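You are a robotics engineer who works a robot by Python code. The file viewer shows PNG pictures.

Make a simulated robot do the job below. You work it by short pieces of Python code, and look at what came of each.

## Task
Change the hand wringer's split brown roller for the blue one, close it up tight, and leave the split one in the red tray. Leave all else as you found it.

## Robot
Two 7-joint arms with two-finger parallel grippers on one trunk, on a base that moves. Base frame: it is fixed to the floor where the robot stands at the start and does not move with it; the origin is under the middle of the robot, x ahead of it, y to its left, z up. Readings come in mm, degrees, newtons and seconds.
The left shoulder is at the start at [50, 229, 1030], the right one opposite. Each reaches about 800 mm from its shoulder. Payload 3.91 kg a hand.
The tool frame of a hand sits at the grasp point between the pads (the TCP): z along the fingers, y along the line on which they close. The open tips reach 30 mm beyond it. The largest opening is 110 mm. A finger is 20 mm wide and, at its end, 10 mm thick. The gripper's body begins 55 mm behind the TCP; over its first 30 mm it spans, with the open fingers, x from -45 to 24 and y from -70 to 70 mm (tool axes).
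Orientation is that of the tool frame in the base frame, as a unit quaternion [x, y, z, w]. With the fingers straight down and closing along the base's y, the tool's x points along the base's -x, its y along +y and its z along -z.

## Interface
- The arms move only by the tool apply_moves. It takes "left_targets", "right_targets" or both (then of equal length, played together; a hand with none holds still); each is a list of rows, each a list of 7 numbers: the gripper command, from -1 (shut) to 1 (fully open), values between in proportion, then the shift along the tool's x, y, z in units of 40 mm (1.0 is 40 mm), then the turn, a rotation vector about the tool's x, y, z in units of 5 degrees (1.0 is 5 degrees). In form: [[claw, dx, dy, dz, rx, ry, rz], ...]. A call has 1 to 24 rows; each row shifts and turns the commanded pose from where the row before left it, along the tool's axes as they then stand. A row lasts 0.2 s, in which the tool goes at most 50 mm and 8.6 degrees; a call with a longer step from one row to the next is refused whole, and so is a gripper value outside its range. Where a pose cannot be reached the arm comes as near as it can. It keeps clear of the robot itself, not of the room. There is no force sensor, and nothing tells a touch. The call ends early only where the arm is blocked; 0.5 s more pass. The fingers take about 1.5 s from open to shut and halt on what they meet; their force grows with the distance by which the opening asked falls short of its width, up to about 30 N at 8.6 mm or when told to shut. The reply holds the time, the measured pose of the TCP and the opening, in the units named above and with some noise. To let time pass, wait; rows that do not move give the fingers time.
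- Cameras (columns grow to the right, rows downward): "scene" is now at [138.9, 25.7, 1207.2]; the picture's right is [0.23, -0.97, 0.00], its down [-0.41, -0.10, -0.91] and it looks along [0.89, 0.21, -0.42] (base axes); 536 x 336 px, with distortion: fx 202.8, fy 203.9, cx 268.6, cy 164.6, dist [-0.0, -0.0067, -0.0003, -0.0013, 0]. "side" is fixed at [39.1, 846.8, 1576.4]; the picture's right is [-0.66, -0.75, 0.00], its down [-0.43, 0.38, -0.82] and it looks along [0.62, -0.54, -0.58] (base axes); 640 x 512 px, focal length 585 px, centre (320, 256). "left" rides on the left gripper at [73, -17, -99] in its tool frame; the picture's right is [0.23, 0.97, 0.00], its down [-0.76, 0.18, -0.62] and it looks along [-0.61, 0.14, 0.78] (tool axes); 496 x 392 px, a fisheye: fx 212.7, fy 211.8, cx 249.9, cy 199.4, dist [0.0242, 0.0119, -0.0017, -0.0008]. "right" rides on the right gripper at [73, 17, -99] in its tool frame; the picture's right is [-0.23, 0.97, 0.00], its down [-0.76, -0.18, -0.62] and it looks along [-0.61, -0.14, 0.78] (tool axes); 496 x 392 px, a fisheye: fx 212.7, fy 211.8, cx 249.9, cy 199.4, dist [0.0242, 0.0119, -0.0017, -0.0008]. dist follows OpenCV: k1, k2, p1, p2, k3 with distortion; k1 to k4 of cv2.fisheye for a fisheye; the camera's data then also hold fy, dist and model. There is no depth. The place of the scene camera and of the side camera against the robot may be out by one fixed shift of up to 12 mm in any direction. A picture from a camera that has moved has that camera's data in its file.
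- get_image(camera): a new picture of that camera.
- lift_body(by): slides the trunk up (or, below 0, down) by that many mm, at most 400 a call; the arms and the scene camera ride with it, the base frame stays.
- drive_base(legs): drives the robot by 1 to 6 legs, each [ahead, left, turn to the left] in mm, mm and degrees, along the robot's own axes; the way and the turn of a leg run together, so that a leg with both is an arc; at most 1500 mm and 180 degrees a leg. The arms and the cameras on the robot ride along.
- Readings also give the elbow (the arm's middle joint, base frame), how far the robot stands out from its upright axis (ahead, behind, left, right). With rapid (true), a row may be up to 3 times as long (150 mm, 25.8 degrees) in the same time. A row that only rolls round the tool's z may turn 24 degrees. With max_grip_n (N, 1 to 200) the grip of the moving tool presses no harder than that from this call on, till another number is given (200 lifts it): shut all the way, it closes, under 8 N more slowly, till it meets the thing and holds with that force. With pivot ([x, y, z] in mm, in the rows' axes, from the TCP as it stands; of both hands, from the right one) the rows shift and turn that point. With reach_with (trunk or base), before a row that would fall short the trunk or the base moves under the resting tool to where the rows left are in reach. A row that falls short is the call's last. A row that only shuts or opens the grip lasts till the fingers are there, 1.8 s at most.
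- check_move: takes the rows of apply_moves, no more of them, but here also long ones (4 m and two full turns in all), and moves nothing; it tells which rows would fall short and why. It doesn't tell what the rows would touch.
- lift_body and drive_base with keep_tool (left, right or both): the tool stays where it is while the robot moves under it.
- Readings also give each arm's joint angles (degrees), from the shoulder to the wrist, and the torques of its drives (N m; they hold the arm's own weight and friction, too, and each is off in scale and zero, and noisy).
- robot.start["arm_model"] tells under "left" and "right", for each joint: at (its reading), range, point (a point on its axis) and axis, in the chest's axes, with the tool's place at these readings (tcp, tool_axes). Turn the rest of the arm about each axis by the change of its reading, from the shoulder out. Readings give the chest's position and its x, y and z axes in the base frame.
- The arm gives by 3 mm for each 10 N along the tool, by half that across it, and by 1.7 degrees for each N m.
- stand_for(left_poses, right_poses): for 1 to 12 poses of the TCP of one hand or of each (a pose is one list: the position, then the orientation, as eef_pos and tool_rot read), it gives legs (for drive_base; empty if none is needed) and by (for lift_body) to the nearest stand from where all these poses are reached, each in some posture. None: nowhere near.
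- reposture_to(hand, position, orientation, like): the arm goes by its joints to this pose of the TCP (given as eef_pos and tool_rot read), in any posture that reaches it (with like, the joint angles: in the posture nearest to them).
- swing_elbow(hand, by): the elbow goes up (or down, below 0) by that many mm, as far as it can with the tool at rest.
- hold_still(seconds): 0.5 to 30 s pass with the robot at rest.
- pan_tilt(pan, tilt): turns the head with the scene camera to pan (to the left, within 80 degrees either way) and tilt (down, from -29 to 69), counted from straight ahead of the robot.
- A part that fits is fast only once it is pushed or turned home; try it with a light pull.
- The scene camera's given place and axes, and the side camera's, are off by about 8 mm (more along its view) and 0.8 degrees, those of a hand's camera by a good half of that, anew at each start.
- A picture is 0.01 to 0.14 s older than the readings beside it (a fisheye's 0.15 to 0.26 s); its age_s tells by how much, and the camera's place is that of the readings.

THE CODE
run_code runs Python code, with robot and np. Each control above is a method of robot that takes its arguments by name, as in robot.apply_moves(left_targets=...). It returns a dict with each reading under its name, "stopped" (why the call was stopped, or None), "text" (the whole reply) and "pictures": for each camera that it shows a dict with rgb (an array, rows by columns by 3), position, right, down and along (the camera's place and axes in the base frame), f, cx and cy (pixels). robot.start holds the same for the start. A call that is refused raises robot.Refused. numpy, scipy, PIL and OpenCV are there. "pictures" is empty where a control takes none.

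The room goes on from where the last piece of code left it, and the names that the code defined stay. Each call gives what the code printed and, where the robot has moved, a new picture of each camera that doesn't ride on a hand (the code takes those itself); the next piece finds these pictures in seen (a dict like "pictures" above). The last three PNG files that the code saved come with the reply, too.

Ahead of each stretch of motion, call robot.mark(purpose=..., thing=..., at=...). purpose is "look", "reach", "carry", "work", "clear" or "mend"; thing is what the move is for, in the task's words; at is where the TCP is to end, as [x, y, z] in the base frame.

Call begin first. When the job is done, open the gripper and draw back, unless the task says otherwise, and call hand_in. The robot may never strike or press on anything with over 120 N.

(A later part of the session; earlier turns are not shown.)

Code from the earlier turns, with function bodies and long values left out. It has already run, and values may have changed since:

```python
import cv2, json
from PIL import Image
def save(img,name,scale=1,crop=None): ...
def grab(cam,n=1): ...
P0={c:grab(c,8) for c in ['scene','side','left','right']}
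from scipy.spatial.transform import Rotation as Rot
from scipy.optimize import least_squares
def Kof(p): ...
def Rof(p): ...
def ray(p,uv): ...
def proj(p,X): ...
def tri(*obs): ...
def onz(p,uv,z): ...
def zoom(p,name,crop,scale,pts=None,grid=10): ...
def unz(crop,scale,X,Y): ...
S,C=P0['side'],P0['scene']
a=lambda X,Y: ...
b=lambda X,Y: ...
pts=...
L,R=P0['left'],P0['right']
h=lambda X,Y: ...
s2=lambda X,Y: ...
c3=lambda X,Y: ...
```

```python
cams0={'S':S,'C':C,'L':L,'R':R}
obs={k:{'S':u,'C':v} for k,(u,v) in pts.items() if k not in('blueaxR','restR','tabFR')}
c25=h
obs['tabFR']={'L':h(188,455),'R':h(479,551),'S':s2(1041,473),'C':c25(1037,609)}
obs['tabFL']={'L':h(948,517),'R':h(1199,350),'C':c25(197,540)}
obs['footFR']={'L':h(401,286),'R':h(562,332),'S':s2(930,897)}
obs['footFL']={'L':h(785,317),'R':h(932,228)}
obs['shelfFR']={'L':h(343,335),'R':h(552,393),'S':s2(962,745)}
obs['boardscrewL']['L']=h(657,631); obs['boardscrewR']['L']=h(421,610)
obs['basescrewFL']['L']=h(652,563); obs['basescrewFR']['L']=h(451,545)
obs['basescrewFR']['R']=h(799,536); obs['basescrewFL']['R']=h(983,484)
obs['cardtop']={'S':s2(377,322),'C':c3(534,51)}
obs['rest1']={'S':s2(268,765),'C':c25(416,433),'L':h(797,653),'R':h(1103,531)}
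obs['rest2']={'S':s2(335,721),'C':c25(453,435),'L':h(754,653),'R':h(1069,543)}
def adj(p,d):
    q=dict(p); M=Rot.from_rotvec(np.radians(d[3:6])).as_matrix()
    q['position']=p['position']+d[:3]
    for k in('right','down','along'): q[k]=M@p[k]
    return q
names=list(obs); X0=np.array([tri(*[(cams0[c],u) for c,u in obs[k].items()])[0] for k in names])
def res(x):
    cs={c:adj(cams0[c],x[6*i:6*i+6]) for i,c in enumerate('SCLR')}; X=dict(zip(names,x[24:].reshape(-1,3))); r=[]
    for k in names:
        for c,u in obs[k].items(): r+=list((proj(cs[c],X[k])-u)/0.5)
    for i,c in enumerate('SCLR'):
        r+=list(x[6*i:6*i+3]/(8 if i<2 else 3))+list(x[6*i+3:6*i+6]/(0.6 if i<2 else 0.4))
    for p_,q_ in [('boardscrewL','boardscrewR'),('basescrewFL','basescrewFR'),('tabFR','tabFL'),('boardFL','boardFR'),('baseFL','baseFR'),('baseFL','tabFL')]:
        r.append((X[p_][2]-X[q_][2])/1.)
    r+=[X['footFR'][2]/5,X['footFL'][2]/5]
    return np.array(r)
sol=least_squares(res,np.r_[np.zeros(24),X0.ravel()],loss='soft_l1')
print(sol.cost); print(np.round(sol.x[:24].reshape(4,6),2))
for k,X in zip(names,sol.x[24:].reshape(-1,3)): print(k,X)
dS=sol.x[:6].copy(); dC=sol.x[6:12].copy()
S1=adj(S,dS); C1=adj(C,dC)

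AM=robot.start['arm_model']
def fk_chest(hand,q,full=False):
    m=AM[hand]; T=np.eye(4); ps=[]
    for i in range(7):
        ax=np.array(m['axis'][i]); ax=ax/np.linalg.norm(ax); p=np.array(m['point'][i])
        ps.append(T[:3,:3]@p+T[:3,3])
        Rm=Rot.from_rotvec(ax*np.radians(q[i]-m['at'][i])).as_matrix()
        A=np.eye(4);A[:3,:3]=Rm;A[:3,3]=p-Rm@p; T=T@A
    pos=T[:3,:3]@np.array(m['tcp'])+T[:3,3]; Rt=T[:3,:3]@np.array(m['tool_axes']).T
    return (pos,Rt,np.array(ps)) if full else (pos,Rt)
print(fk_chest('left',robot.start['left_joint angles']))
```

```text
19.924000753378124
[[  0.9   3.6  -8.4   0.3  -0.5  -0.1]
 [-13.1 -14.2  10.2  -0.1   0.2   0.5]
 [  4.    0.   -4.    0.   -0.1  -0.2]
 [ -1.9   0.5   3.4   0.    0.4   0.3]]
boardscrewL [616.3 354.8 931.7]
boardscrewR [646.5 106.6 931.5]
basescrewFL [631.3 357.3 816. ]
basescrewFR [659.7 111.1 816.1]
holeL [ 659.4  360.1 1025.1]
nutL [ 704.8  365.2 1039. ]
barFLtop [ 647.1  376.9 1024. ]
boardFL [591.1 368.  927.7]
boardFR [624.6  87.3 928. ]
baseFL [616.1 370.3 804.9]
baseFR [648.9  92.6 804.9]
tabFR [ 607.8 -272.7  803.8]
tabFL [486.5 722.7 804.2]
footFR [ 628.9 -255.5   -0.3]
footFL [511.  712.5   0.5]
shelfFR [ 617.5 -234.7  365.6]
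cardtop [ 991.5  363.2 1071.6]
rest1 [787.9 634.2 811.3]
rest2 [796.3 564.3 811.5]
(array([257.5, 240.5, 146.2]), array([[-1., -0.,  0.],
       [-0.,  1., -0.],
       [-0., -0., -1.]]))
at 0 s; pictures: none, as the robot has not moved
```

```python
yaw0=np.radians(6.8)
Uw=np.array([np.cos(yaw0),np.sin(yaw0),0]);Vw=np.array([-np.sin(yaw0),np.cos(yaw0),0]);Zw=np.array([0,0,1.])
nL=onz(S1,a(248,375),1039); nR=onz(S1,a(803,150),1039); hL=onz(S1,a(348,462),1025); hR=onz(S1,a(705,144),1025)
print(nL,nR,hL,hR)
O=(nL+nR)/2; O[2]=0; print(O)
def toW(X): return (np.array(X)-O)@np.array([Uw,Vw,Zw]).T
def frW(w): return O+np.array(w,float)@np.array([Uw,Vw,Zw])
print('nuts',toW(nL),toW(nR),toW(hL),toW(hR))
print('bar',[toW(onz(S1,a(*u),1025)) for u in [(188,425),(332,500),(412,450),(385,432),(770,213),(852,172),(728,120),(651,157)]])
X,e=tri((S1,a(600,55)),(C1,b(1195,347)));print('blue R end',toW(X),e)
for z in (835,840,845): print(z,toW(onz(S1,a(246,258),z)),toW(onz(S1,a(603,55),z)),toW(onz(C1,b(1195,347),z)))
print('tray',[toW(onz(S1,s2(*u),835)) for u in [(520,660),(600,712),(290,950),(207,868)]])
print('card',[toW(onz(S1,s2(*u),805)) for u in [(121,835),(498,595)]],toW([991,363,1072]))
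print('rests',[toW(onz(S1,s2(*u),813)) for u in [(268,763),(335,719),(488,497),(530,476),(815,415)]],[toW(onz(C1,b(*u),813)) for u in [(932,462),(942,515),(1203,480),(1232,532),(1212,445),(808,420)]])
print('table',toW([607.8,-272.7,804]),toW([486.5,722.7,804]),toW(onz(S1,s2(700,337),805)))
print('robot',toW([4.5,-1.5,0]))
print(robot.start['text'])
```

```text
[ 705.1  365.  1039. ] [ 688.   113.8 1039. ] [ 659.2  360.2 1025. ] [ 734.   118.8 1025. ]
[696.6 239.4   0. ]
nuts [  23.4  123.7 1039. ] [ -23.4 -123.7 1039. ] [ -22.8  124.4 1025. ] [  22.9 -124.2 1025. ]
bar [array([  32.6,  143.8, 1025. ]), array([ -33.8,  143.4, 1025. ]), array([ -33.9,  105.5, 1025. ]), array([ -19.9,  103.5, 1025. ]), array([ -28.4,  -97.5, 1025. ]), array([ -33.1, -143.2, 1025. ]), array([  28.2, -145.7, 1025. ]), array([  32.2, -102.3, 1025. ])]
blue R end [ 332.1 -439.7  839.2] [array([-0. ,  0.9]), array([ 0.2, -0.5])]
835 [ 332.1 -166.8  835. ] [ 339.5 -451.5  835. ] [ 336.5 -440.3  835. ]
840 [ 325.9 -161.   840. ] [ 333.3 -443.8  840. ] [ 324.3 -436.6  840. ]
845 [ 319.7 -155.2  845. ] [ 327. -436.  845.] [ 312.1 -432.9  845. ]
tray [array([ 51.5, 161. , 835. ]), array([-51. , 160.9, 835. ]), array([-49.2, 480.7, 835. ]), array([ 59.5, 481.6, 835. ])]
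card [array([168.4, 502.5, 805. ]), array([167.5,  86.1, 805. ])] [ 307.    87.9 1072. ]
rests [array([138.2, 380.4, 813. ]), array([138.5, 309.9, 813. ]), array([301.4, -21.3, 813. ]), array([297. , -83.7, 813. ]), array([ 125.6, -421.5,  813. ])] [array([ 187.6, -254.2,  813. ]), array([ 123.3, -255. ,  813. ]), array([ 184.1, -412.7,  813. ]), array([ 123.9, -413.9,  813. ]), array([ 231.8, -429.6,  813. ]), array([ 236.3, -179. ,  813. ])]
table [-148.8 -498.   804. ] [-151.4  504.8  804. ] [ 387.7 -508.8  805. ]
robot [-715.7 -157.3    0. ]
time: 0.0
left_eef_pos: [256.9, 241.8, 1175.9]
left_tool_rot: [0.0, 1.0, 0.001, 0.0]
left_width: 110.1
left_joint angles: [3.4, 136.2, 43.5, 107.0, -28.7, 106.5, -135.0]
left_joint torques: [4.13, 3.43, 3.2, -5.77, -0.03, 0.0, -0.01]
left_elbow: [53.2, 431.9, 1263.9]
right_eef_pos: [288.8, -15.7, 1166.6]
right_tool_rot: [0.0, 1.0, -0.001, 0.0]
right_width: 110.0
right_joint angles: [129.7, 14.4, -72.0, 90.8, 132.4, -112.3, 91.6]
right_joint torques: [10.27, 1.26, 5.88, -4.26, 0.22, -0.01, 0.0]
right_elbow: [281.2, -289.0, 1231.0]
trunk travel left (down, up): [-250.0, 253.0]
robot x, y, heading: [4.5, -1.5, -0.1]
stands out: [349.0, 295.0, 508.0, 352.0]
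chest position: [-0.1, 0.6, 1029.6]
chest axes: [[1.0, 0.0, 0.0], [0.0, 1.0, 0.0], [0.0, 0.0, 1.0]]
head pan, tilt: [13.2, 24.6]
at 0 s; pictures: none, as the robot has not moved
```

```python
def Rtool(yaw=0,tilt=0,tiltv=0):
    # default: fingers down, closing along V, camera on the robot's side; yaw ccw from above (deg, W frame); tilt: fingers lean forward (+U); tiltv: fingers lean to +V
    B=np.array([Uw,Vw,Zw]).T
    D=np.array([[-1,0,0],[0,1,0],[0,0,-1.]])
    return B@Rot.from_euler('x',tiltv,degrees=True).as_matrix()@Rot.from_euler('y',-tilt,degrees=True).as_matrix()@Rot.from_euler('z',yaw,degrees=True).as_matrix()@D
def ik(hand,pos,Rm,chest,cR,q0,w=0.02):
    rg=np.array(AM[hand]['range']); p=cR.T@(pos-chest); Rc=cR.T@Rm
    q0=np.clip(q0,rg[:,0]+1,rg[:,1]-1)
    def f(q):
        P,Q=fk_chest(hand,q); return np.r_[P-p,5*np.degrees(Rot.from_matrix(Q@Rc.T).as_rotvec()),w*(q-q0)]
    s=least_squares(f,q0,bounds=(rg[:,0],rg[:,1])); return s.x,np.linalg.norm(s.fun[:6])
B=np.array([Uw,Vw,Zw]).T
for cz in (1150,1220):
  ch=frW([-420,-40,cz]); print('chest',cz)
  for hand,w,Rm in [('left',[23,124,1070],Rtool()),('left',[23,124,1120],Rtool()),('left',[0,320,850],Rtool(-90)),('left',[-100,250,835],Rtool()),('left',[0,0,1000],Rtool(-90)),
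     ('right',[-23,-124,1070],Rtool()),('right',[0,0,1000],Rtool(90)),('right',[328,-300,845],Rtool(90,45)),('right',[328,-300,845],Rtool(90,35)),('right',[328,-300,845],Rtool(90,55)),('right',[0,-350,835],Rtool(90))]:
    q,e=ik(hand,frW(w),Rm,ch,B,np.array(robot.start[hand+'_joint angles'])); print(hand,w,q,round(e,1), toW(ch+B@fk_chest(hand,q,True)[2][3]))
def pose(w,Rm): return list(frW(w))+list(Rot.from_matrix(Rm).as_quat())
print(robot.stand_for(left_poses=[pose([23,124,1100],Rtool()),pose([0,320,850],Rtool(-90))],right_poses=[pose([-23,-124,1100],Rtool()),pose([328,-300,845],Rtool(90,40))])['text'])
```

```text
chest 1150
left [23, 124, 1070] [ -45.6  147.    51.8  102.5  -55.8   74.6 -127.8] 0.0 [-169.4  344.6 1328.9]
left [23, 124, 1120] [ -42.5  147.    55.4   98.3  -52.4   81.8 -129.6] 0.0 [-179.8  344.  1340.5]
left [0, 320, 850] [ -50.8  147.    -7.4  117.2 -129.5    7.6 -172. ] 78.5 [-157.   360.  1297.9]
left [-100, 250, 835] [ -59.8  121.6   24.8  128.  -102.2   50.3 -115. ] 0.0 [-214.3  448.6 1219.8]
left [0, 0, 1000] [ -66.   147.    72.6  124.   -84.7   70.4 -172. ] 93.2 [-120.6  341.8 1254.5]
right [-23, -124, 1070] [106.7  31.  -88.9 107.8 106.6 -94.7  77.6] 0.0 [-105.6 -411.4 1229.5]
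right [0, 0, 1000] [ 98.8   8.2 -93.   90.1  98.7 -88.3  -8.5] 0.0 [ -63.7 -293.6 1196.1]
right [328, -300, 845] [  81.5   19.9 -116.8   38.1   81.1  -24.4  -52.6] 0.1 [ -76.9 -357.6 1097.1]
right [328, -300, 845] [  77.8   12.  -102.4   18.9   94.2  -39.2  -79.7] 0.2 [ -70.6 -314.4 1080.7]
right [328, -300, 845] [  86.7   18.7 -137.9   45.8   39.8  -13.5    6.3] 0.0 [ -73.4 -355.8 1117.8]
right [0, -350, 835] [  89.8   61.8 -113.2  106.1   83.1  -67.6  -44.3] 0.0 [-207.4 -533.6 1141.5]
chest 1220
left [23, 124, 1070] [ -53.   147.    49.4  105.7  -63.3   66.6 -124. ] 0.0 [-148.   345.1 1371.1]
left [23, 124, 1120] [ -47.4  147.    50.8  103.7  -57.6   72.  -126.9] 0.0 [-163.8  344.8 1392.3]
left [0, 320, 850] [ -63.9  147.    -2.   108.4 -129.2    7.3 -172. ] 60.6 [-128.1  358.4 1316.3]
left [-100, 250, 835] [ -66.   147.     7.8  120.5 -113.7   21.9  -92.4] 2.4 [-123.1  355.6 1308.2]
left [0, 0, 1000] [ -66.   147.    60.4  125.6  -92.8   58.8 -172. ] 98.1 [-119.8  343.2 1320.6]
right [-23, -124, 1070] [100.9  31.6 -95.  111.1  99.  -87.4  78.9] 0.0 [-100.1 -414.4 1270.4]
right [0, 0, 1000] [  94.1    7.6 -100.1   90.3   94.1  -80.4   -7.9] 0.0 [ -60.6 -290.3 1238.7]
right [328, -300, 845] [  67.6    7.1 -100.7    8.6   96.9  -21.   -85.9] 2.3 [ -84.6 -287.5 1098.6]
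right [328, -300, 845] [ 69.9   6.5 -98.9   7.6  97.1 -32.6 -87.9] 16.9 [ -79.7 -284.5 1110.3]
right [328, -300, 845] [  73.2   10.5 -141.6   24.2   43.2   -5.     7.4] 0.1 [ -80.5 -313.  1116.2]
right [0, -350, 835] [  84.    56.5 -119.1   99.2   80.   -57.1  -43.4] 0.0 [-186.1 -517.8 1191. ]
legs: [[225.0, 225.0, 0.0], [0.0, 0.0, 30.0]]
by: 100.0
at 0 s; pictures: scene, side
```

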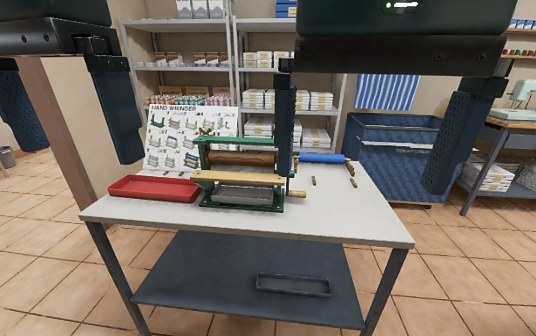

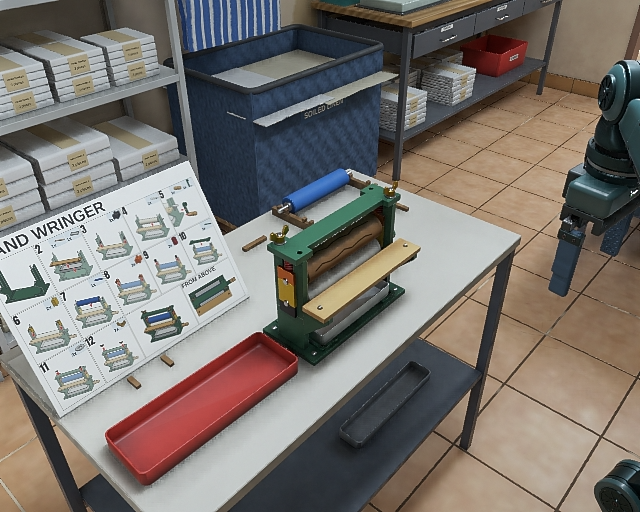

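```python
goal=frW([-420,-40,0]); d=goal[:2]-np.array([4.5,-1.5]); print(goal,d)
# one arc: the way is given along the robot's own axes
th=np.radians(6.9); 
M=np.array([[np.sin(th)/th,-(1-np.cos(th))/th],[(1-np.cos(th))/th,np.sin(th)/th]])
leg=np.linalg.solve(M,Rot.from_euler('z',0.1,degrees=True).as_matrix()[:2,:2]@d); print(leg)
robot.mark(purpose='reach',thing='hand wringer',at=[float(x) for x in frW([-140,-55,1306])])
r=robot.lift_body(by=140); print(r['text'])
r=robot.drive_base(legs=[[float(leg[0]),float(leg[1]),6.9]]); print(r['text'])
```

```text
[284.2 150.    0. ] [279.7 151.5]
[288.3 134.9]
time: 2.3
left_eef_pos: [259.0, 241.3, 1315.9]
left_tool_rot: [0.0, 1.0, 0.001, 0.0]
left_width: 110.1
left_joint angles: [3.4, 136.2, 43.5, 106.9, -28.7, 106.6, -135.1]
left_joint torques: [3.81, 3.84, 3.45, -6.2, 0.0, 0.06, -0.04]
left_elbow: [52.5, 435.2, 1404.2]
right_eef_pos: [287.3, -13.8, 1305.9]
right_tool_rot: [0.0, 1.0, -0.001, 0.0]
right_width: 110.0
right_joint angles: [129.7, 14.4, -72.0, 90.7, 132.5, -112.4, 91.5]
right_joint torques: [10.64, 0.75, 5.94, -4.08, 0.3, -0.09, -0.03]
right_elbow: [280.2, -286.8, 1368.2]
trunk travel left (down, up): [-390.0, 113.0]
robot x, y, heading: [4.5, -1.5, -0.1]
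stands out: [349.0, 295.0, 508.0, 352.0]
chest position: [-0.7, 0.1, 1169.0]
chest axes: [[1.0, 0.0, -0.0001], [0.0, 1.0, 0.0], [0.0001, 0.0, 1.0]]
head pan, tilt: [13.2, 24.6]
time: 8.9
left_eef_pos: [493.3, 400.2, 1315.2]
left_tool_rot: [-0.053, 0.999, 0.0, 0.001]
left_width: 110.1
left_joint angles: [3.4, 136.3, 43.5, 106.8, -28.7, 106.6, -135.1]
left_joint torques: [4.05, 3.41, 3.12, -5.78, -0.04, -0.02, 0.0]
left_elbow: [270.7, 569.4, 1403.9]
right_eef_pos: [550.9, 149.9, 1305.8]
right_tool_rot: [-0.053, 0.999, 0.0, 0.0]
right_width: 110.0
right_joint angles: [129.7, 14.4, -72.0, 90.7, 132.5, -112.4, 91.5]
right_joint torques: [10.33, 1.22, 5.84, -3.76, 0.18, 0.01, 0.03]
right_elbow: [571.4, -122.4, 1368.8]
trunk travel left (down, up): [-389.0, 114.0]
robot x, y, heading: [260.5, 133.5, 6.0]
stands out: [349.0, 295.0, 508.0, 352.0]
chest position: [262.3, 134.4, 1168.2]
chest axes: [[0.9943, 0.1065, 0.0], [-0.1065, 0.9943, 0.0], [0.0, 0.0, 1.0]]
head pan, tilt: [13.2, 24.6]
stopped in leg 1: the robot was blocked (the scanner: something stands in the base's way); the commanded pose is now the measured one
at 9 s; pictures: scene, side
```

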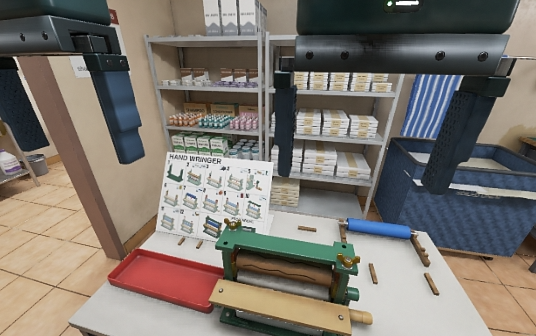

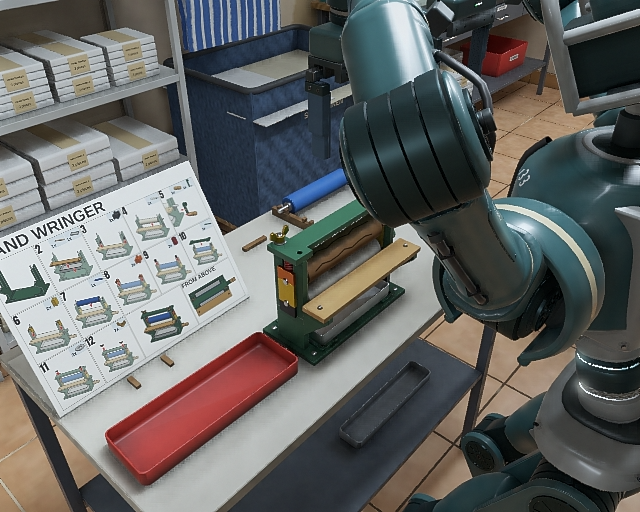

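```python
robot.mark(purpose='look',thing='hand wringer',at=r['right_eef_pos'])
r=robot.pan_tilt(pan=0,tilt=45)
print(r['text']); ST=r
P1={c:grab(c,6) for c in ['scene','left','right']}
print({k:v for k,v in P1['scene'].items() if k!='rgb'})
zoom(P1['scene'],'a.png',(60,60,480,300),3.2,grid=20)
save(P1['left']['rgb'],'b.png',2.5); save(P1['right']['rgb'],'c.png',2.5)
```

```text
time: 10.2
left_eef_pos: [493.3, 400.2, 1315.2]
left_tool_rot: [-0.053, 0.999, 0.0, 0.001]
left_width: 110.1
left_joint angles: [3.4, 136.3, 43.5, 106.8, -28.7, 106.6, -135.1]
left_joint torques: [4.03, 3.5, 3.29, -5.72, -0.02, 0.01, 0.0]
left_elbow: [270.7, 569.4, 1403.9]
right_eef_pos: [550.9, 149.9, 1305.8]
right_tool_rot: [-0.053, 0.999, 0.0, 0.0]
right_width: 110.0
right_joint angles: [129.7, 14.4, -72.0, 90.7, 132.5, -112.4, 91.5]
right_joint torques: [10.4, 1.11, 5.84, -3.69, 0.17, 0.0, -0.02]
right_elbow: [571.4, -122.4, 1368.8]
trunk travel left (down, up): [-389.0, 114.0]
robot x, y, heading: [260.5, 133.5, 6.0]
stands out: [349.0, 295.0, 508.0, 352.0]
chest position: [262.3, 134.4, 1168.2]
chest axes: [[0.9943, 0.1065, 0.0], [-0.1065, 0.9943, 0.0], [0.0, 0.0, 1.0]]
head pan, tilt: [0.0, 45.1]
{'position': array([ 388.1,  148.3, 1308.8]), 'right': array([ 0.1, -1. ,  0. ]), 'down': array([-0.7, -0.1, -0.7]), 'along': array([ 0.7,  0.1, -0.7]), 'f': 202.8, 'cx': 268.6, 'cy': 164.6, 'fy': 203.9, 'dist': array([-0., -0., -0., -0.,  0.]), 'model': 'radial', 'age_s': 0.096}
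at 10 s; pictures: scene, side, a.png, b.png, c.png
```

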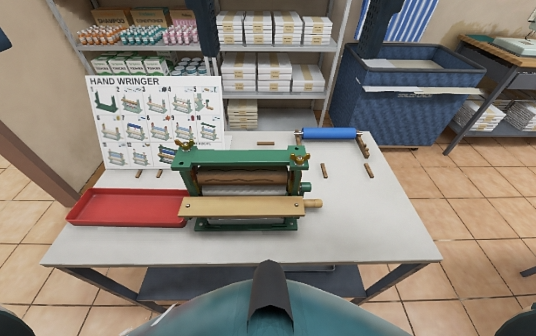

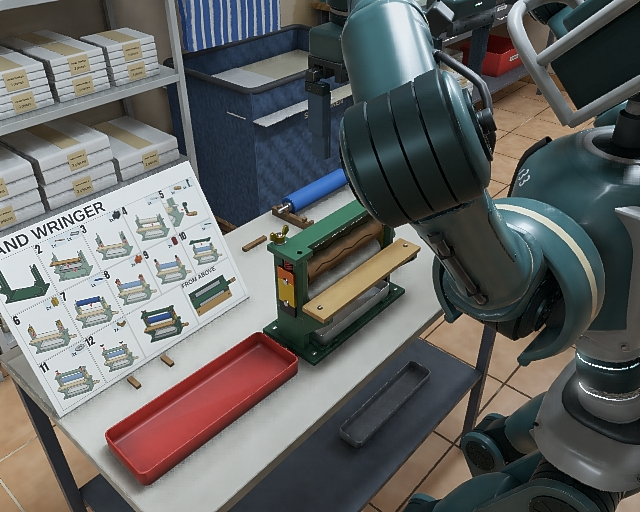

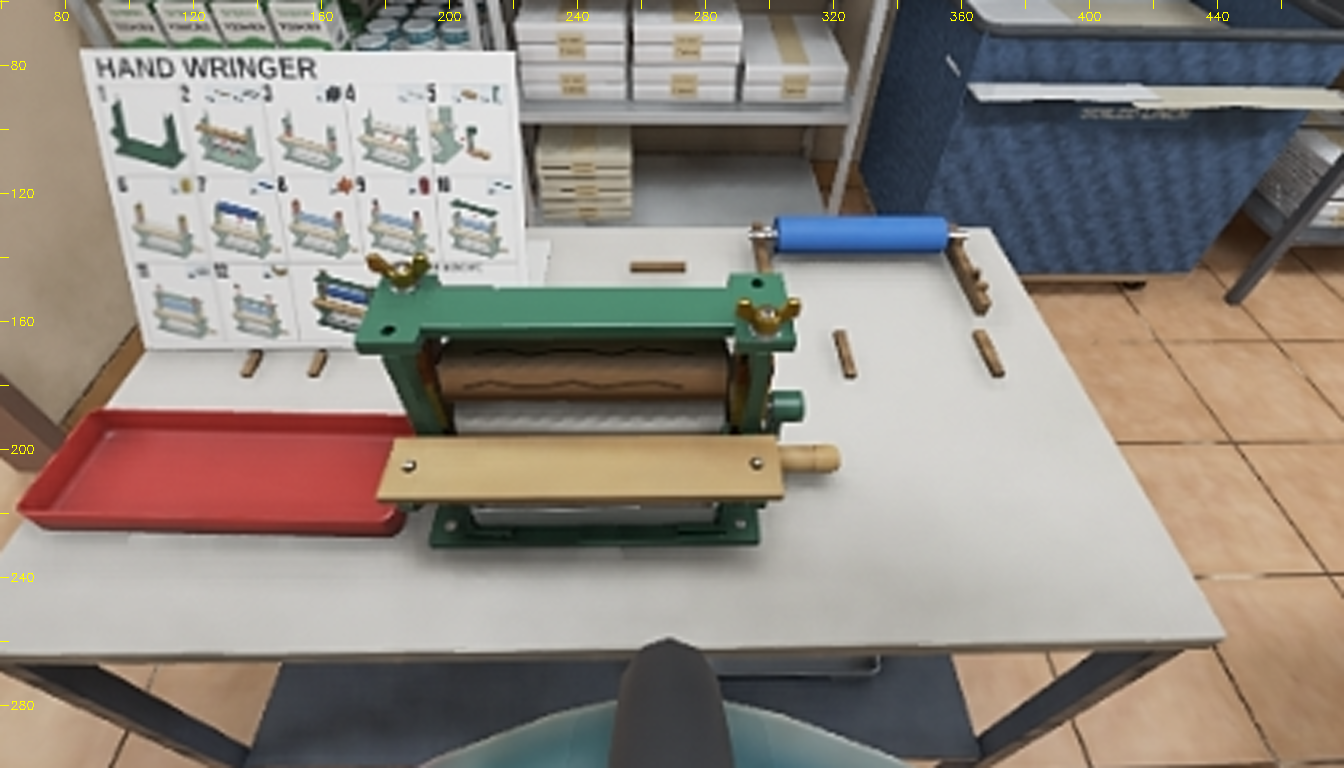

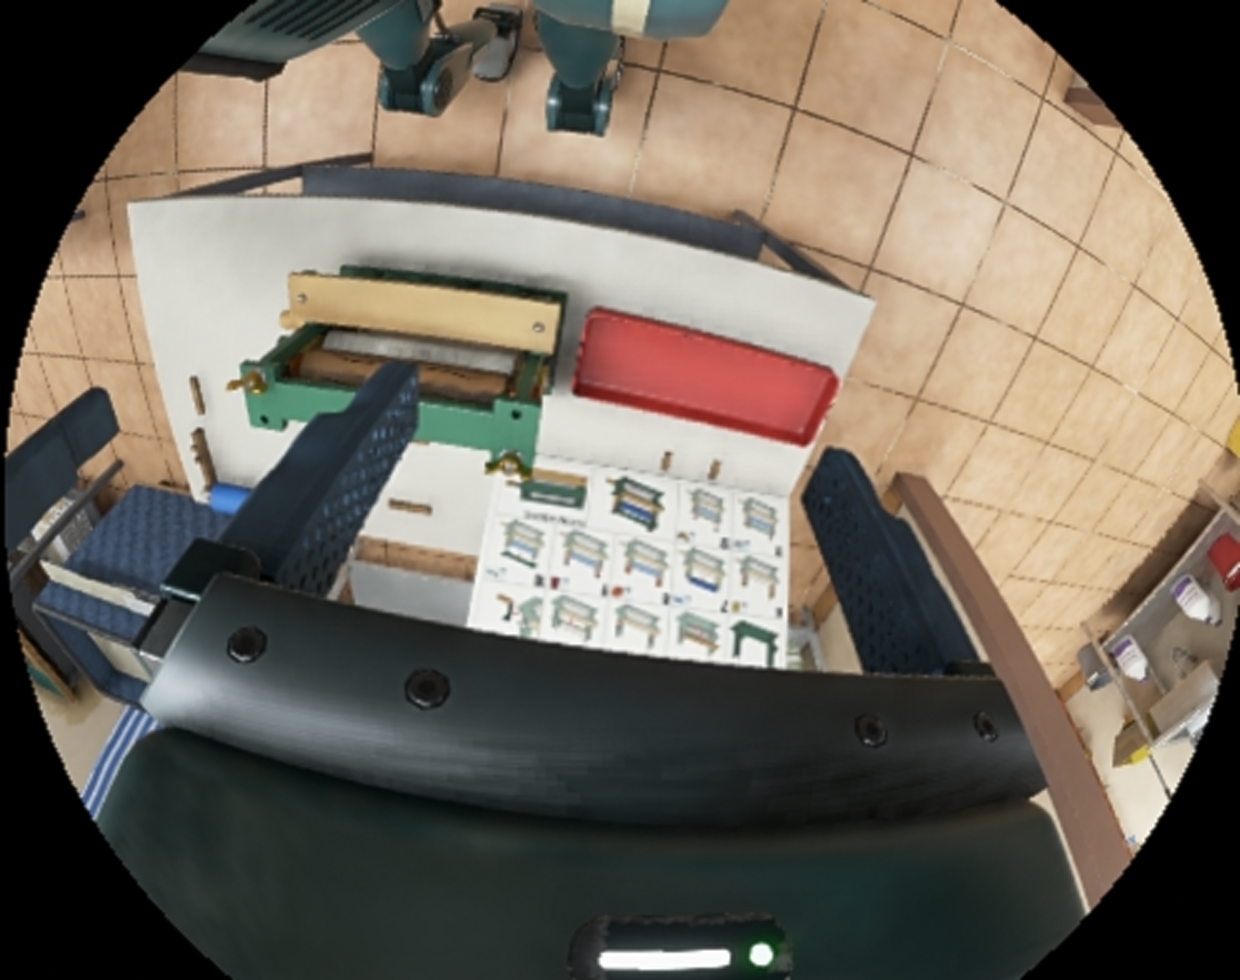

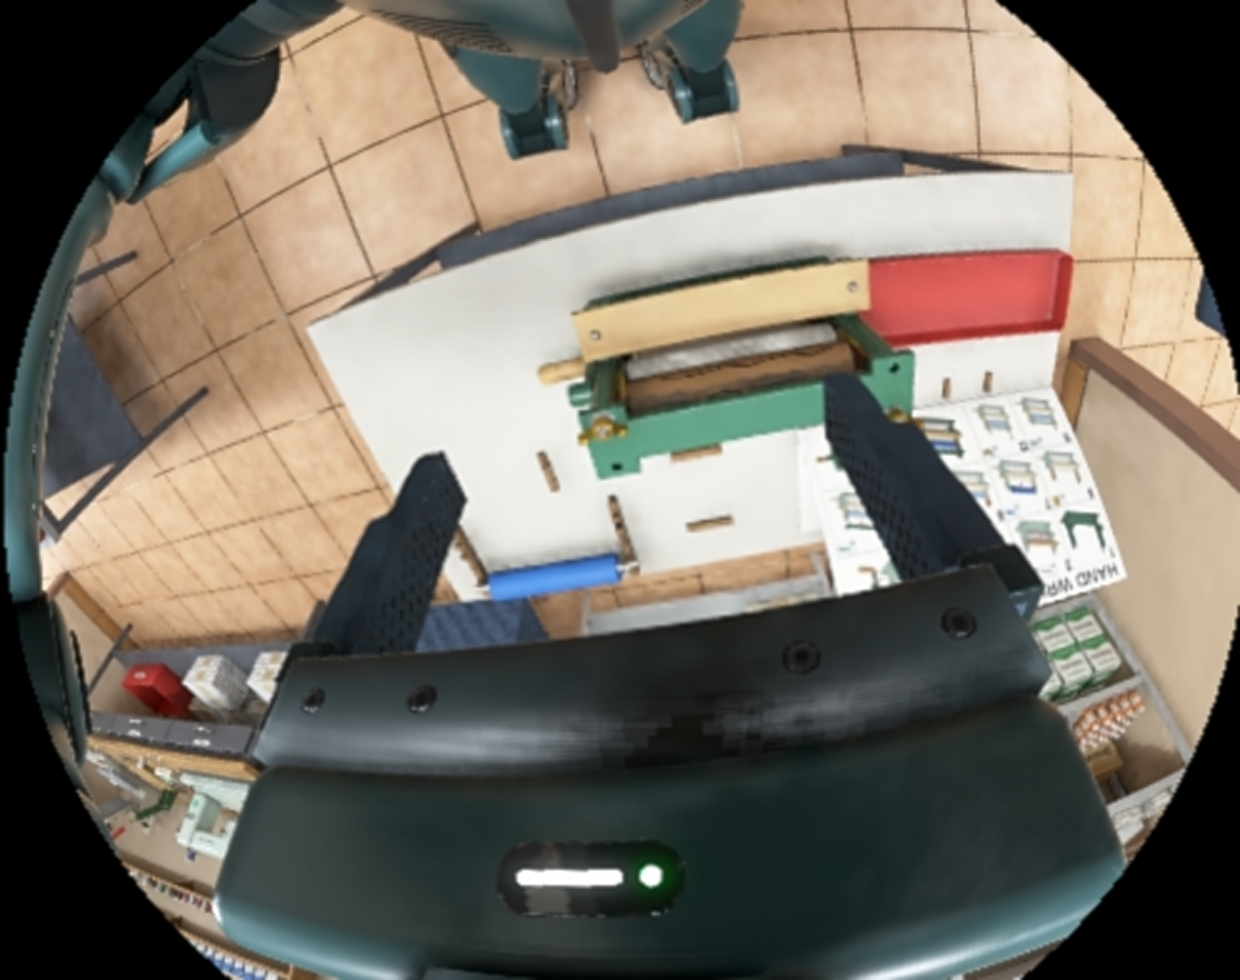

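```python
zoom(P1['left'],'a.png',(80,95,240,205),8)
zoom(P1['right'],'b.png',(215,95,375,205),8)
zoom(P1['scene'],'c.png',(165,130,325,240),8)
ch=np.array(ST['chest position']); cR=np.array(ST['chest axes']).T
print(toW(ch), cR)
cR=Rot.from_euler('z',6.1,degrees=True).as_matrix()
for seed in ([100,30,90,108,-100,90,-70],[100,30,90,108,80,-90,100],[100,30,-90,108,-100,90,-70]):
    for yaw in (0,):
        q,e=ik('left',frW([23,124,1070]),Rtool(yaw),ch,cR,np.array(seed,float)); print(q,round(e,1),toW(ch+cR@fk_chest('left',q,True)[2][3]))
q,e=ik('right',frW([-23,-124,1070]),Rtool(0),ch,cR,np.array(ST['right_joint angles'])); print(q,e)
```

```text
[-443.6  -52.9 1168.2] [[ 1.  -0.1  0. ]
 [ 0.1  1.   0. ]
 [ 0.   0.   1. ]]
[ 136.5  -23.   147.    86.7 -135.   -74.3  -31.6] 70.4 [-180.5   61.9 1366.6]
[136.5 -23.  147.   86.7  45.   74.3 148.4] 70.4 [-180.5   61.9 1366.6]
[  98.1   42.   -84.2   98.9  -82.2  100.1 -121.4] 0.0 [-147.7  365.3 1204.5]
[105.   26.7 -91.4 101.8 104.3 -92.5  74.5] 0.0051878347125053955
at 10 s; pictures: a.png, b.png, c.png
```

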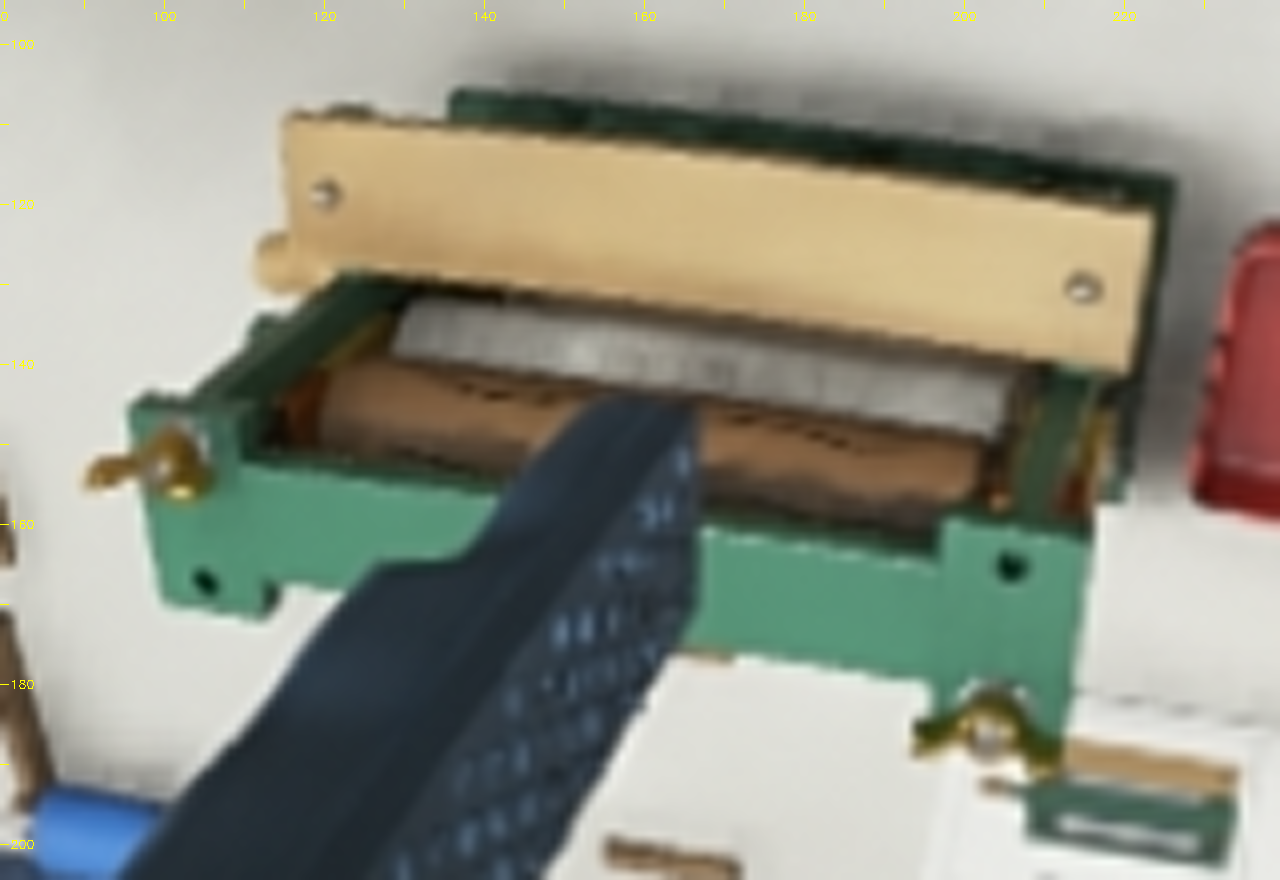

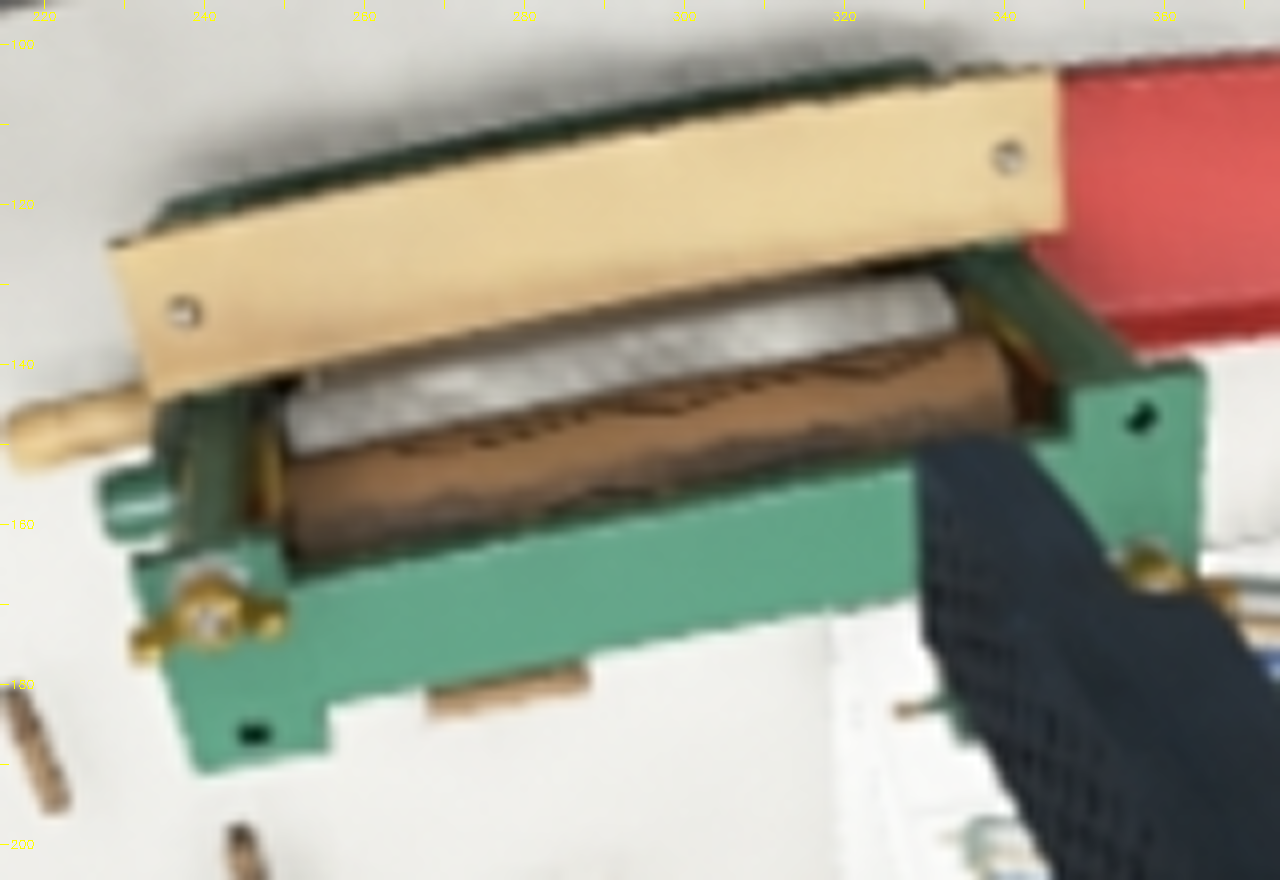

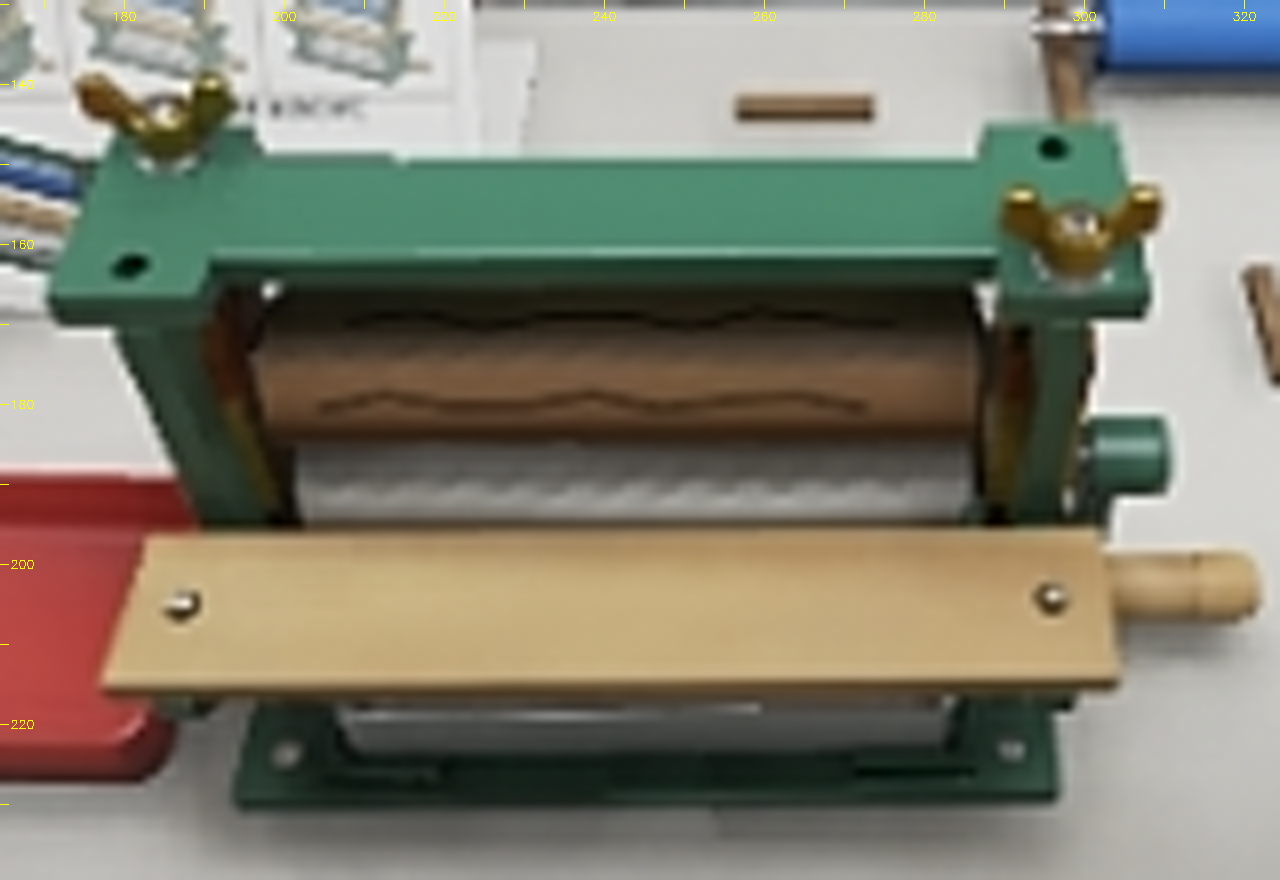

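```python
VIEWS={'S0':('side',S),'C0':('scene',C),'L0':('left',L),'R0':('right',R),'C1':('scene',P1['scene']),'L1':('left',P1['left']),'R1':('right',P1['right'])}
OBS={k:{c+'0':u for c,u in v.items()} for k,v in obs.items()}
def add(view,crop,scale,**kw):
    for k,u in kw.items(): OBS.setdefault(k,{})[view]=unz(crop,scale,*u)
OBS['nutR']={'S0':a(803,150)}; OBS['holeR']={'S0':a(705,144)}
add('L1',(80,95),8,boardscrewR=(325,194),boardscrewL=(1083,287),holeL=(1011,566),holeR=(206,581),nutL=(989,741),nutR=(157,468),boardFR=(283,118),boardFL=(1154,212))
add('R1',(215,95),8,boardscrewR=(184,312),boardscrewL=(1008,156),holeL=(1141,417),holeR=(254,734),nutR=(208,622),boardFR=(108,247),boardFL=(1059,72))
add('C1',(165,130),8,boardscrewR=(1052,597),boardscrewL=(182,604),holeL=(130,266),holeR=(1053,148),nutL=(166,108),nutR=(1079,219),basescrewFL=(286,753),basescrewFR=(1011,748),boardFL=(101,684),boardFR=(1120,680),baseFL=(236,809),baseFR=(1057,801),barFLtop=(47,298))
add('L1',(0,0),2.5,tabFR=(128,203),tabFL=(875,298),rest1=(715,469),rest2=(667,460))
add('R1',(0,0),2.5,tabFR=(307,329),tabFL=(1073,174),rest1=(988,381),rest2=(946,387))
add('C1',(60,60),3.2,tabFR=(1225,637),rest1=(252,363),rest2=(317,363),cardtop=(516,53))
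def adjc(p,d,dv=None,shift=None):
    # mount error d in camera axes; dv per-view error in base axes
    q=dict(p); R0=Rof(p); Rn=Rot.from_rotvec(np.radians(d[3:6])).as_matrix().T@R0
    pos=p['position']+R0.T@d[:3]
    if dv is not None:
        pos=pos+dv[:3]; Rn=Rn@Rot.from_rotvec(np.radians(dv[3:6])).as_matrix().T
    if shift is not None: pos=pos+shift
    q['position']=pos; q['right'],q['down'],q['along']=Rn; return q
CN=['side','scene','left','right']
LEVEL=[('boardscrewL','boardscrewR'),('basescrewFL','basescrewFR'),('tabFR','tabFL'),('boardFL','boardFR'),('baseFL','baseFR'),('baseFL','tabFL'),('holeL','holeR'),('nutL','nutR')]
def BA():
    names=[k for k in OBS if len(OBS[k])>1]; vs=list(VIEWS)
    X0=np.array([tri(*[(VIEWS[c][1],u) for c,u in OBS[k].items()])[0] for k in names])
    byv={v:[(i,OBS[k][v]) for i,k in enumerate(names) if v in OBS[k]] for v in vs}
    n0=27+6*len(vs)
    def cam(x,j):
        c,p=VIEWS[vs[j]]; i=CN.index(c); return adjc(p,x[6*i:6*i+6],x[27+6*j:33+6*j],x[24:27] if i<2 else None)
    def res(x):
        X=x[n0:].reshape(-1,3); r=[]
        for j,v in enumerate(vs):
            if byv[v]: r.append(((proj(cam(x,j),X[[i for i,_ in byv[v]]])-np.array([u for _,u in byv[v]]))/0.5).ravel())
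            r.append(x[27+6*j:33+6*j]/np.array([1.2,1.2,.8,.08,.08,.08]))
        for i in range(4): r.append(x[6*i:6*i+6]/(np.array([5,5,8,.5,.5,.5]) if i<2 else np.array([2.5,2.5,4,.3,.3,.3])))
        r.append(x[24:27]/6); D=dict(zip(names,X))
        r.append([(D[p_][2]-D[q_][2])/.5 for p_,q_ in LEVEL]+[D['footFR'][2]/6,D['footFL'][2]/6])
        return np.concatenate(r)
    s=least_squares(res,np.r_[np.zeros(n0),X0.ravel()],loss='soft_l1')
    return s,dict(zip(names,s.x[n0:].reshape(-1,3))),{v:cam(s.x,j) for j,v in enumerate(vs)}
sol,PT,CAM=BA()
print(sol.cost);print(np.array2string(sol.x[:24].reshape(4,6),precision=2),sol.x[24:27])
for k in PT: print(k,PT[k],toW(PT[k]),np.max([np.linalg.norm(proj(CAM[v],PT[k])-u) for v,u in OBS[k].items()]).round(1))
```

```text
38.98114660445557
[[ -1.12  11.39   3.18   0.26  -0.27   0.38]
 [  2.98  -5.07 -22.62  -0.58   0.26  -0.41]
 [  1.16  -0.11   7.05  -0.1   -0.43   0.19]
 [ -1.57   0.13  -4.57   0.2    0.02  -0.3 ]] [ 1.9 -0.1  1.6]
boardscrewL [615.3 353.8 932.2] [-67.1 123.2 932.2] 0.3
boardscrewR [645.7 106.1 932.3] [ -66.2 -126.3  932.3] 0.2
basescrewFL [631.  355.9 816. ] [-51.3 123.4 816. ] 1.0
basescrewFR [660.4 108.9 816. ] [ -51.3 -125.3  816. ] 0.5
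holeL [ 658.9  359.1 1025. ] [ -23.2  123.3 1025. ] 0.4
nutL [ 705.4  364.4 1038.8] [  23.6  123.  1038.8] 0.7
barFLtop [ 646.2  376.2 1024. ] [ -33.8  141.7 1024. ] 0.4
boardFL [589.3 368.  929. ] [-91.2 140.4 929. ] 0.8
boardFR [623.6  86.9 929.1] [ -90.5 -142.8  929.1] 0.4
baseFL [615.1 369.6 804.2] [-65.5 138.9 804.2] 0.8
baseFR [649.4  90.8 804.3] [ -64.4 -142.   804.3] 0.4
tabFR [ 611.2 -278.8  803.3] [-146.1 -504.5  803.3] 1.4
tabFL [487.3 719.7 803.6] [-150.9  501.7  803.6] 1.8
footFR [ 630.6 -261.3   -1.6] [-124.8 -489.4   -1.6] 0.4
footFL [513.3 706.5   0.8] [-126.6  485.5    0.8] 0.3
shelfFR [ 619.2 -239.8  364.4] [-133.6 -466.7  364.4] 1.0
cardtop [ 996.6  360.1 1068.6] [ 312.3   84.3 1068.6] 0.5
rest1 [789.8 632.2 808.5] [139.1 379.  808.5] 0.6
rest2 [797.5 562.3 809.3] [138.5 308.7 809.3] 0.6
nutR [ 689.6  111.3 1038.8] [ -22.1 -126.4 1038.8] 0.4
holeR [ 734.8  117.  1025. ] [  23.4 -126.1 1025. ] 0.2
at 10 s; pictures: none, as the robot has not moved
```

```python
yaw0=np.radians(6.95)
Uw=np.array([np.cos(yaw0),np.sin(yaw0),0]);Vw=np.array([-np.sin(yaw0),np.cos(yaw0),0]);B=np.array([Uw,Vw,Zw]).T
O=(PT['nutL']+PT['nutR']+PT['holeL']+PT['holeR'])/4; O[2]=0
print(O,[toW(PT[k]) for k in('nutL','nutR','holeL','holeR')])
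CMD={};GR={'left':110.,'right':110.};LOG=[]
def setcmd(hand,r): CMD[hand]=(np.array(r[hand+'_eef_pos'],float),Rot.from_quat(r[hand+'_tool_rot']).as_matrix())
setcmd('right',ST); CMD['right']=(CMD['right'][0],Rot.from_euler('z',6.07,degrees=True).as_matrix()@np.diag([-1,1,-1.]))
def show(r,hands=('left','right')):
    global ST; ST=r
    if r.get('stopped'): print('STOPPED',r['stopped'])
    for hd in hands:
        p=np.array(r[hd+'_eef_pos']); Rm=Rot.from_quat(r[hd+'_tool_rot']).as_matrix()
        e=np.degrees(Rot.from_matrix(Rm@CMD[hd][1].T).as_rotvec())@B
        print(hd,'W',toW(p),'err',(p-CMD[hd][0])@B,np.array2string(e,precision=2),'w',r[hd+'_width'],'q',np.round(r[hd+'_joint angles']).astype(int),'tq',r[hd+'_joint torques'])
    print('t',r['time'],'chest',toW(r['chest position']))
def mark(p,thing,w): robot.mark(purpose=p,thing=thing,at=[float(x) for x in frW(w)])
w=[23.3,124.6,1165]; mark('reach','left wing nut',w)
Rm=Rtool(90)
r=robot.reposture_to(hand='left',position=[float(x) for x in frW(w)],orientation=[float(x) for x in Rot.from_matrix(Rm).as_quat()],like=[108,42,-78,96,-85,108,-35])
CMD['left']=(frW(w),Rm); show(r); print(r['text'])
```

```text
[697.2 237.9   0. ] [array([  23.5,  124.5, 1038.8]), array([ -22.8, -124.8, 1038.8]), array([ -23.4,  124.9, 1025. ]), array([  22.7, -124.6, 1025. ])]
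left W [  24.2  125.5 1164.2] err [ 0.9  0.9 -0.8] [ 0.16 -0.01  0.02] w 110.1 q [115  38 -91  91 -70 104 -34] tq [14.34, -1.2, 6.73, -1.86, 0.02, -0.04, 0.04]
right W [-155.7  -69.6 1305.9] err [0.1 0.1 0.1] [0. 0. 0.] w 110.0 q [ 130   14  -72   90  132 -113   92] tq [10.23, 1.0, 5.85, -3.65, 0.19, 0.09, 0.02]
t 14.6 chest [-443.5  -48.8 1169.5]
time: 14.6
left_eef_pos: [706.0, 365.5, 1164.2]
left_tool_rot: [0.749, -0.663, -0.001, -0.001]
left_width: 110.1
left_joint angles: [114.7, 38.4, -90.6, 90.7, -70.2, 104.3, -34.4]
left_joint torques: [14.34, -1.2, 6.73, -1.86, 0.02, -0.04, 0.04]
left_elbow: [499.2, 566.5, 1274.9]
right_eef_pos: [551.0, 150.0, 1305.9]
right_tool_rot: [-0.053, 0.999, 0.0, 0.0]
right_width: 110.0
right_joint angles: [129.8, 14.3, -71.9, 90.4, 132.5, -112.6, 91.5]
right_joint torques: [10.23, 1.0, 5.85, -3.65, 0.19, 0.09, 0.02]
right_elbow: [571.0, -119.1, 1369.3]
trunk travel left (down, up): [-389.0, 114.0]
robot x, y, heading: [260.5, 133.5, 6.0]
stands out: [535.0, 295.0, 468.0, 351.0]
chest position: [262.8, 135.8, 1169.5]
chest axes: [[0.9943, 0.1065, -0.0001], [-0.1065, 0.9943, 0.0], [0.0001, 0.0, 1.0]]
head pan, tilt: [0.0, 45.1]
at 15 s; pictures: scene, side
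```

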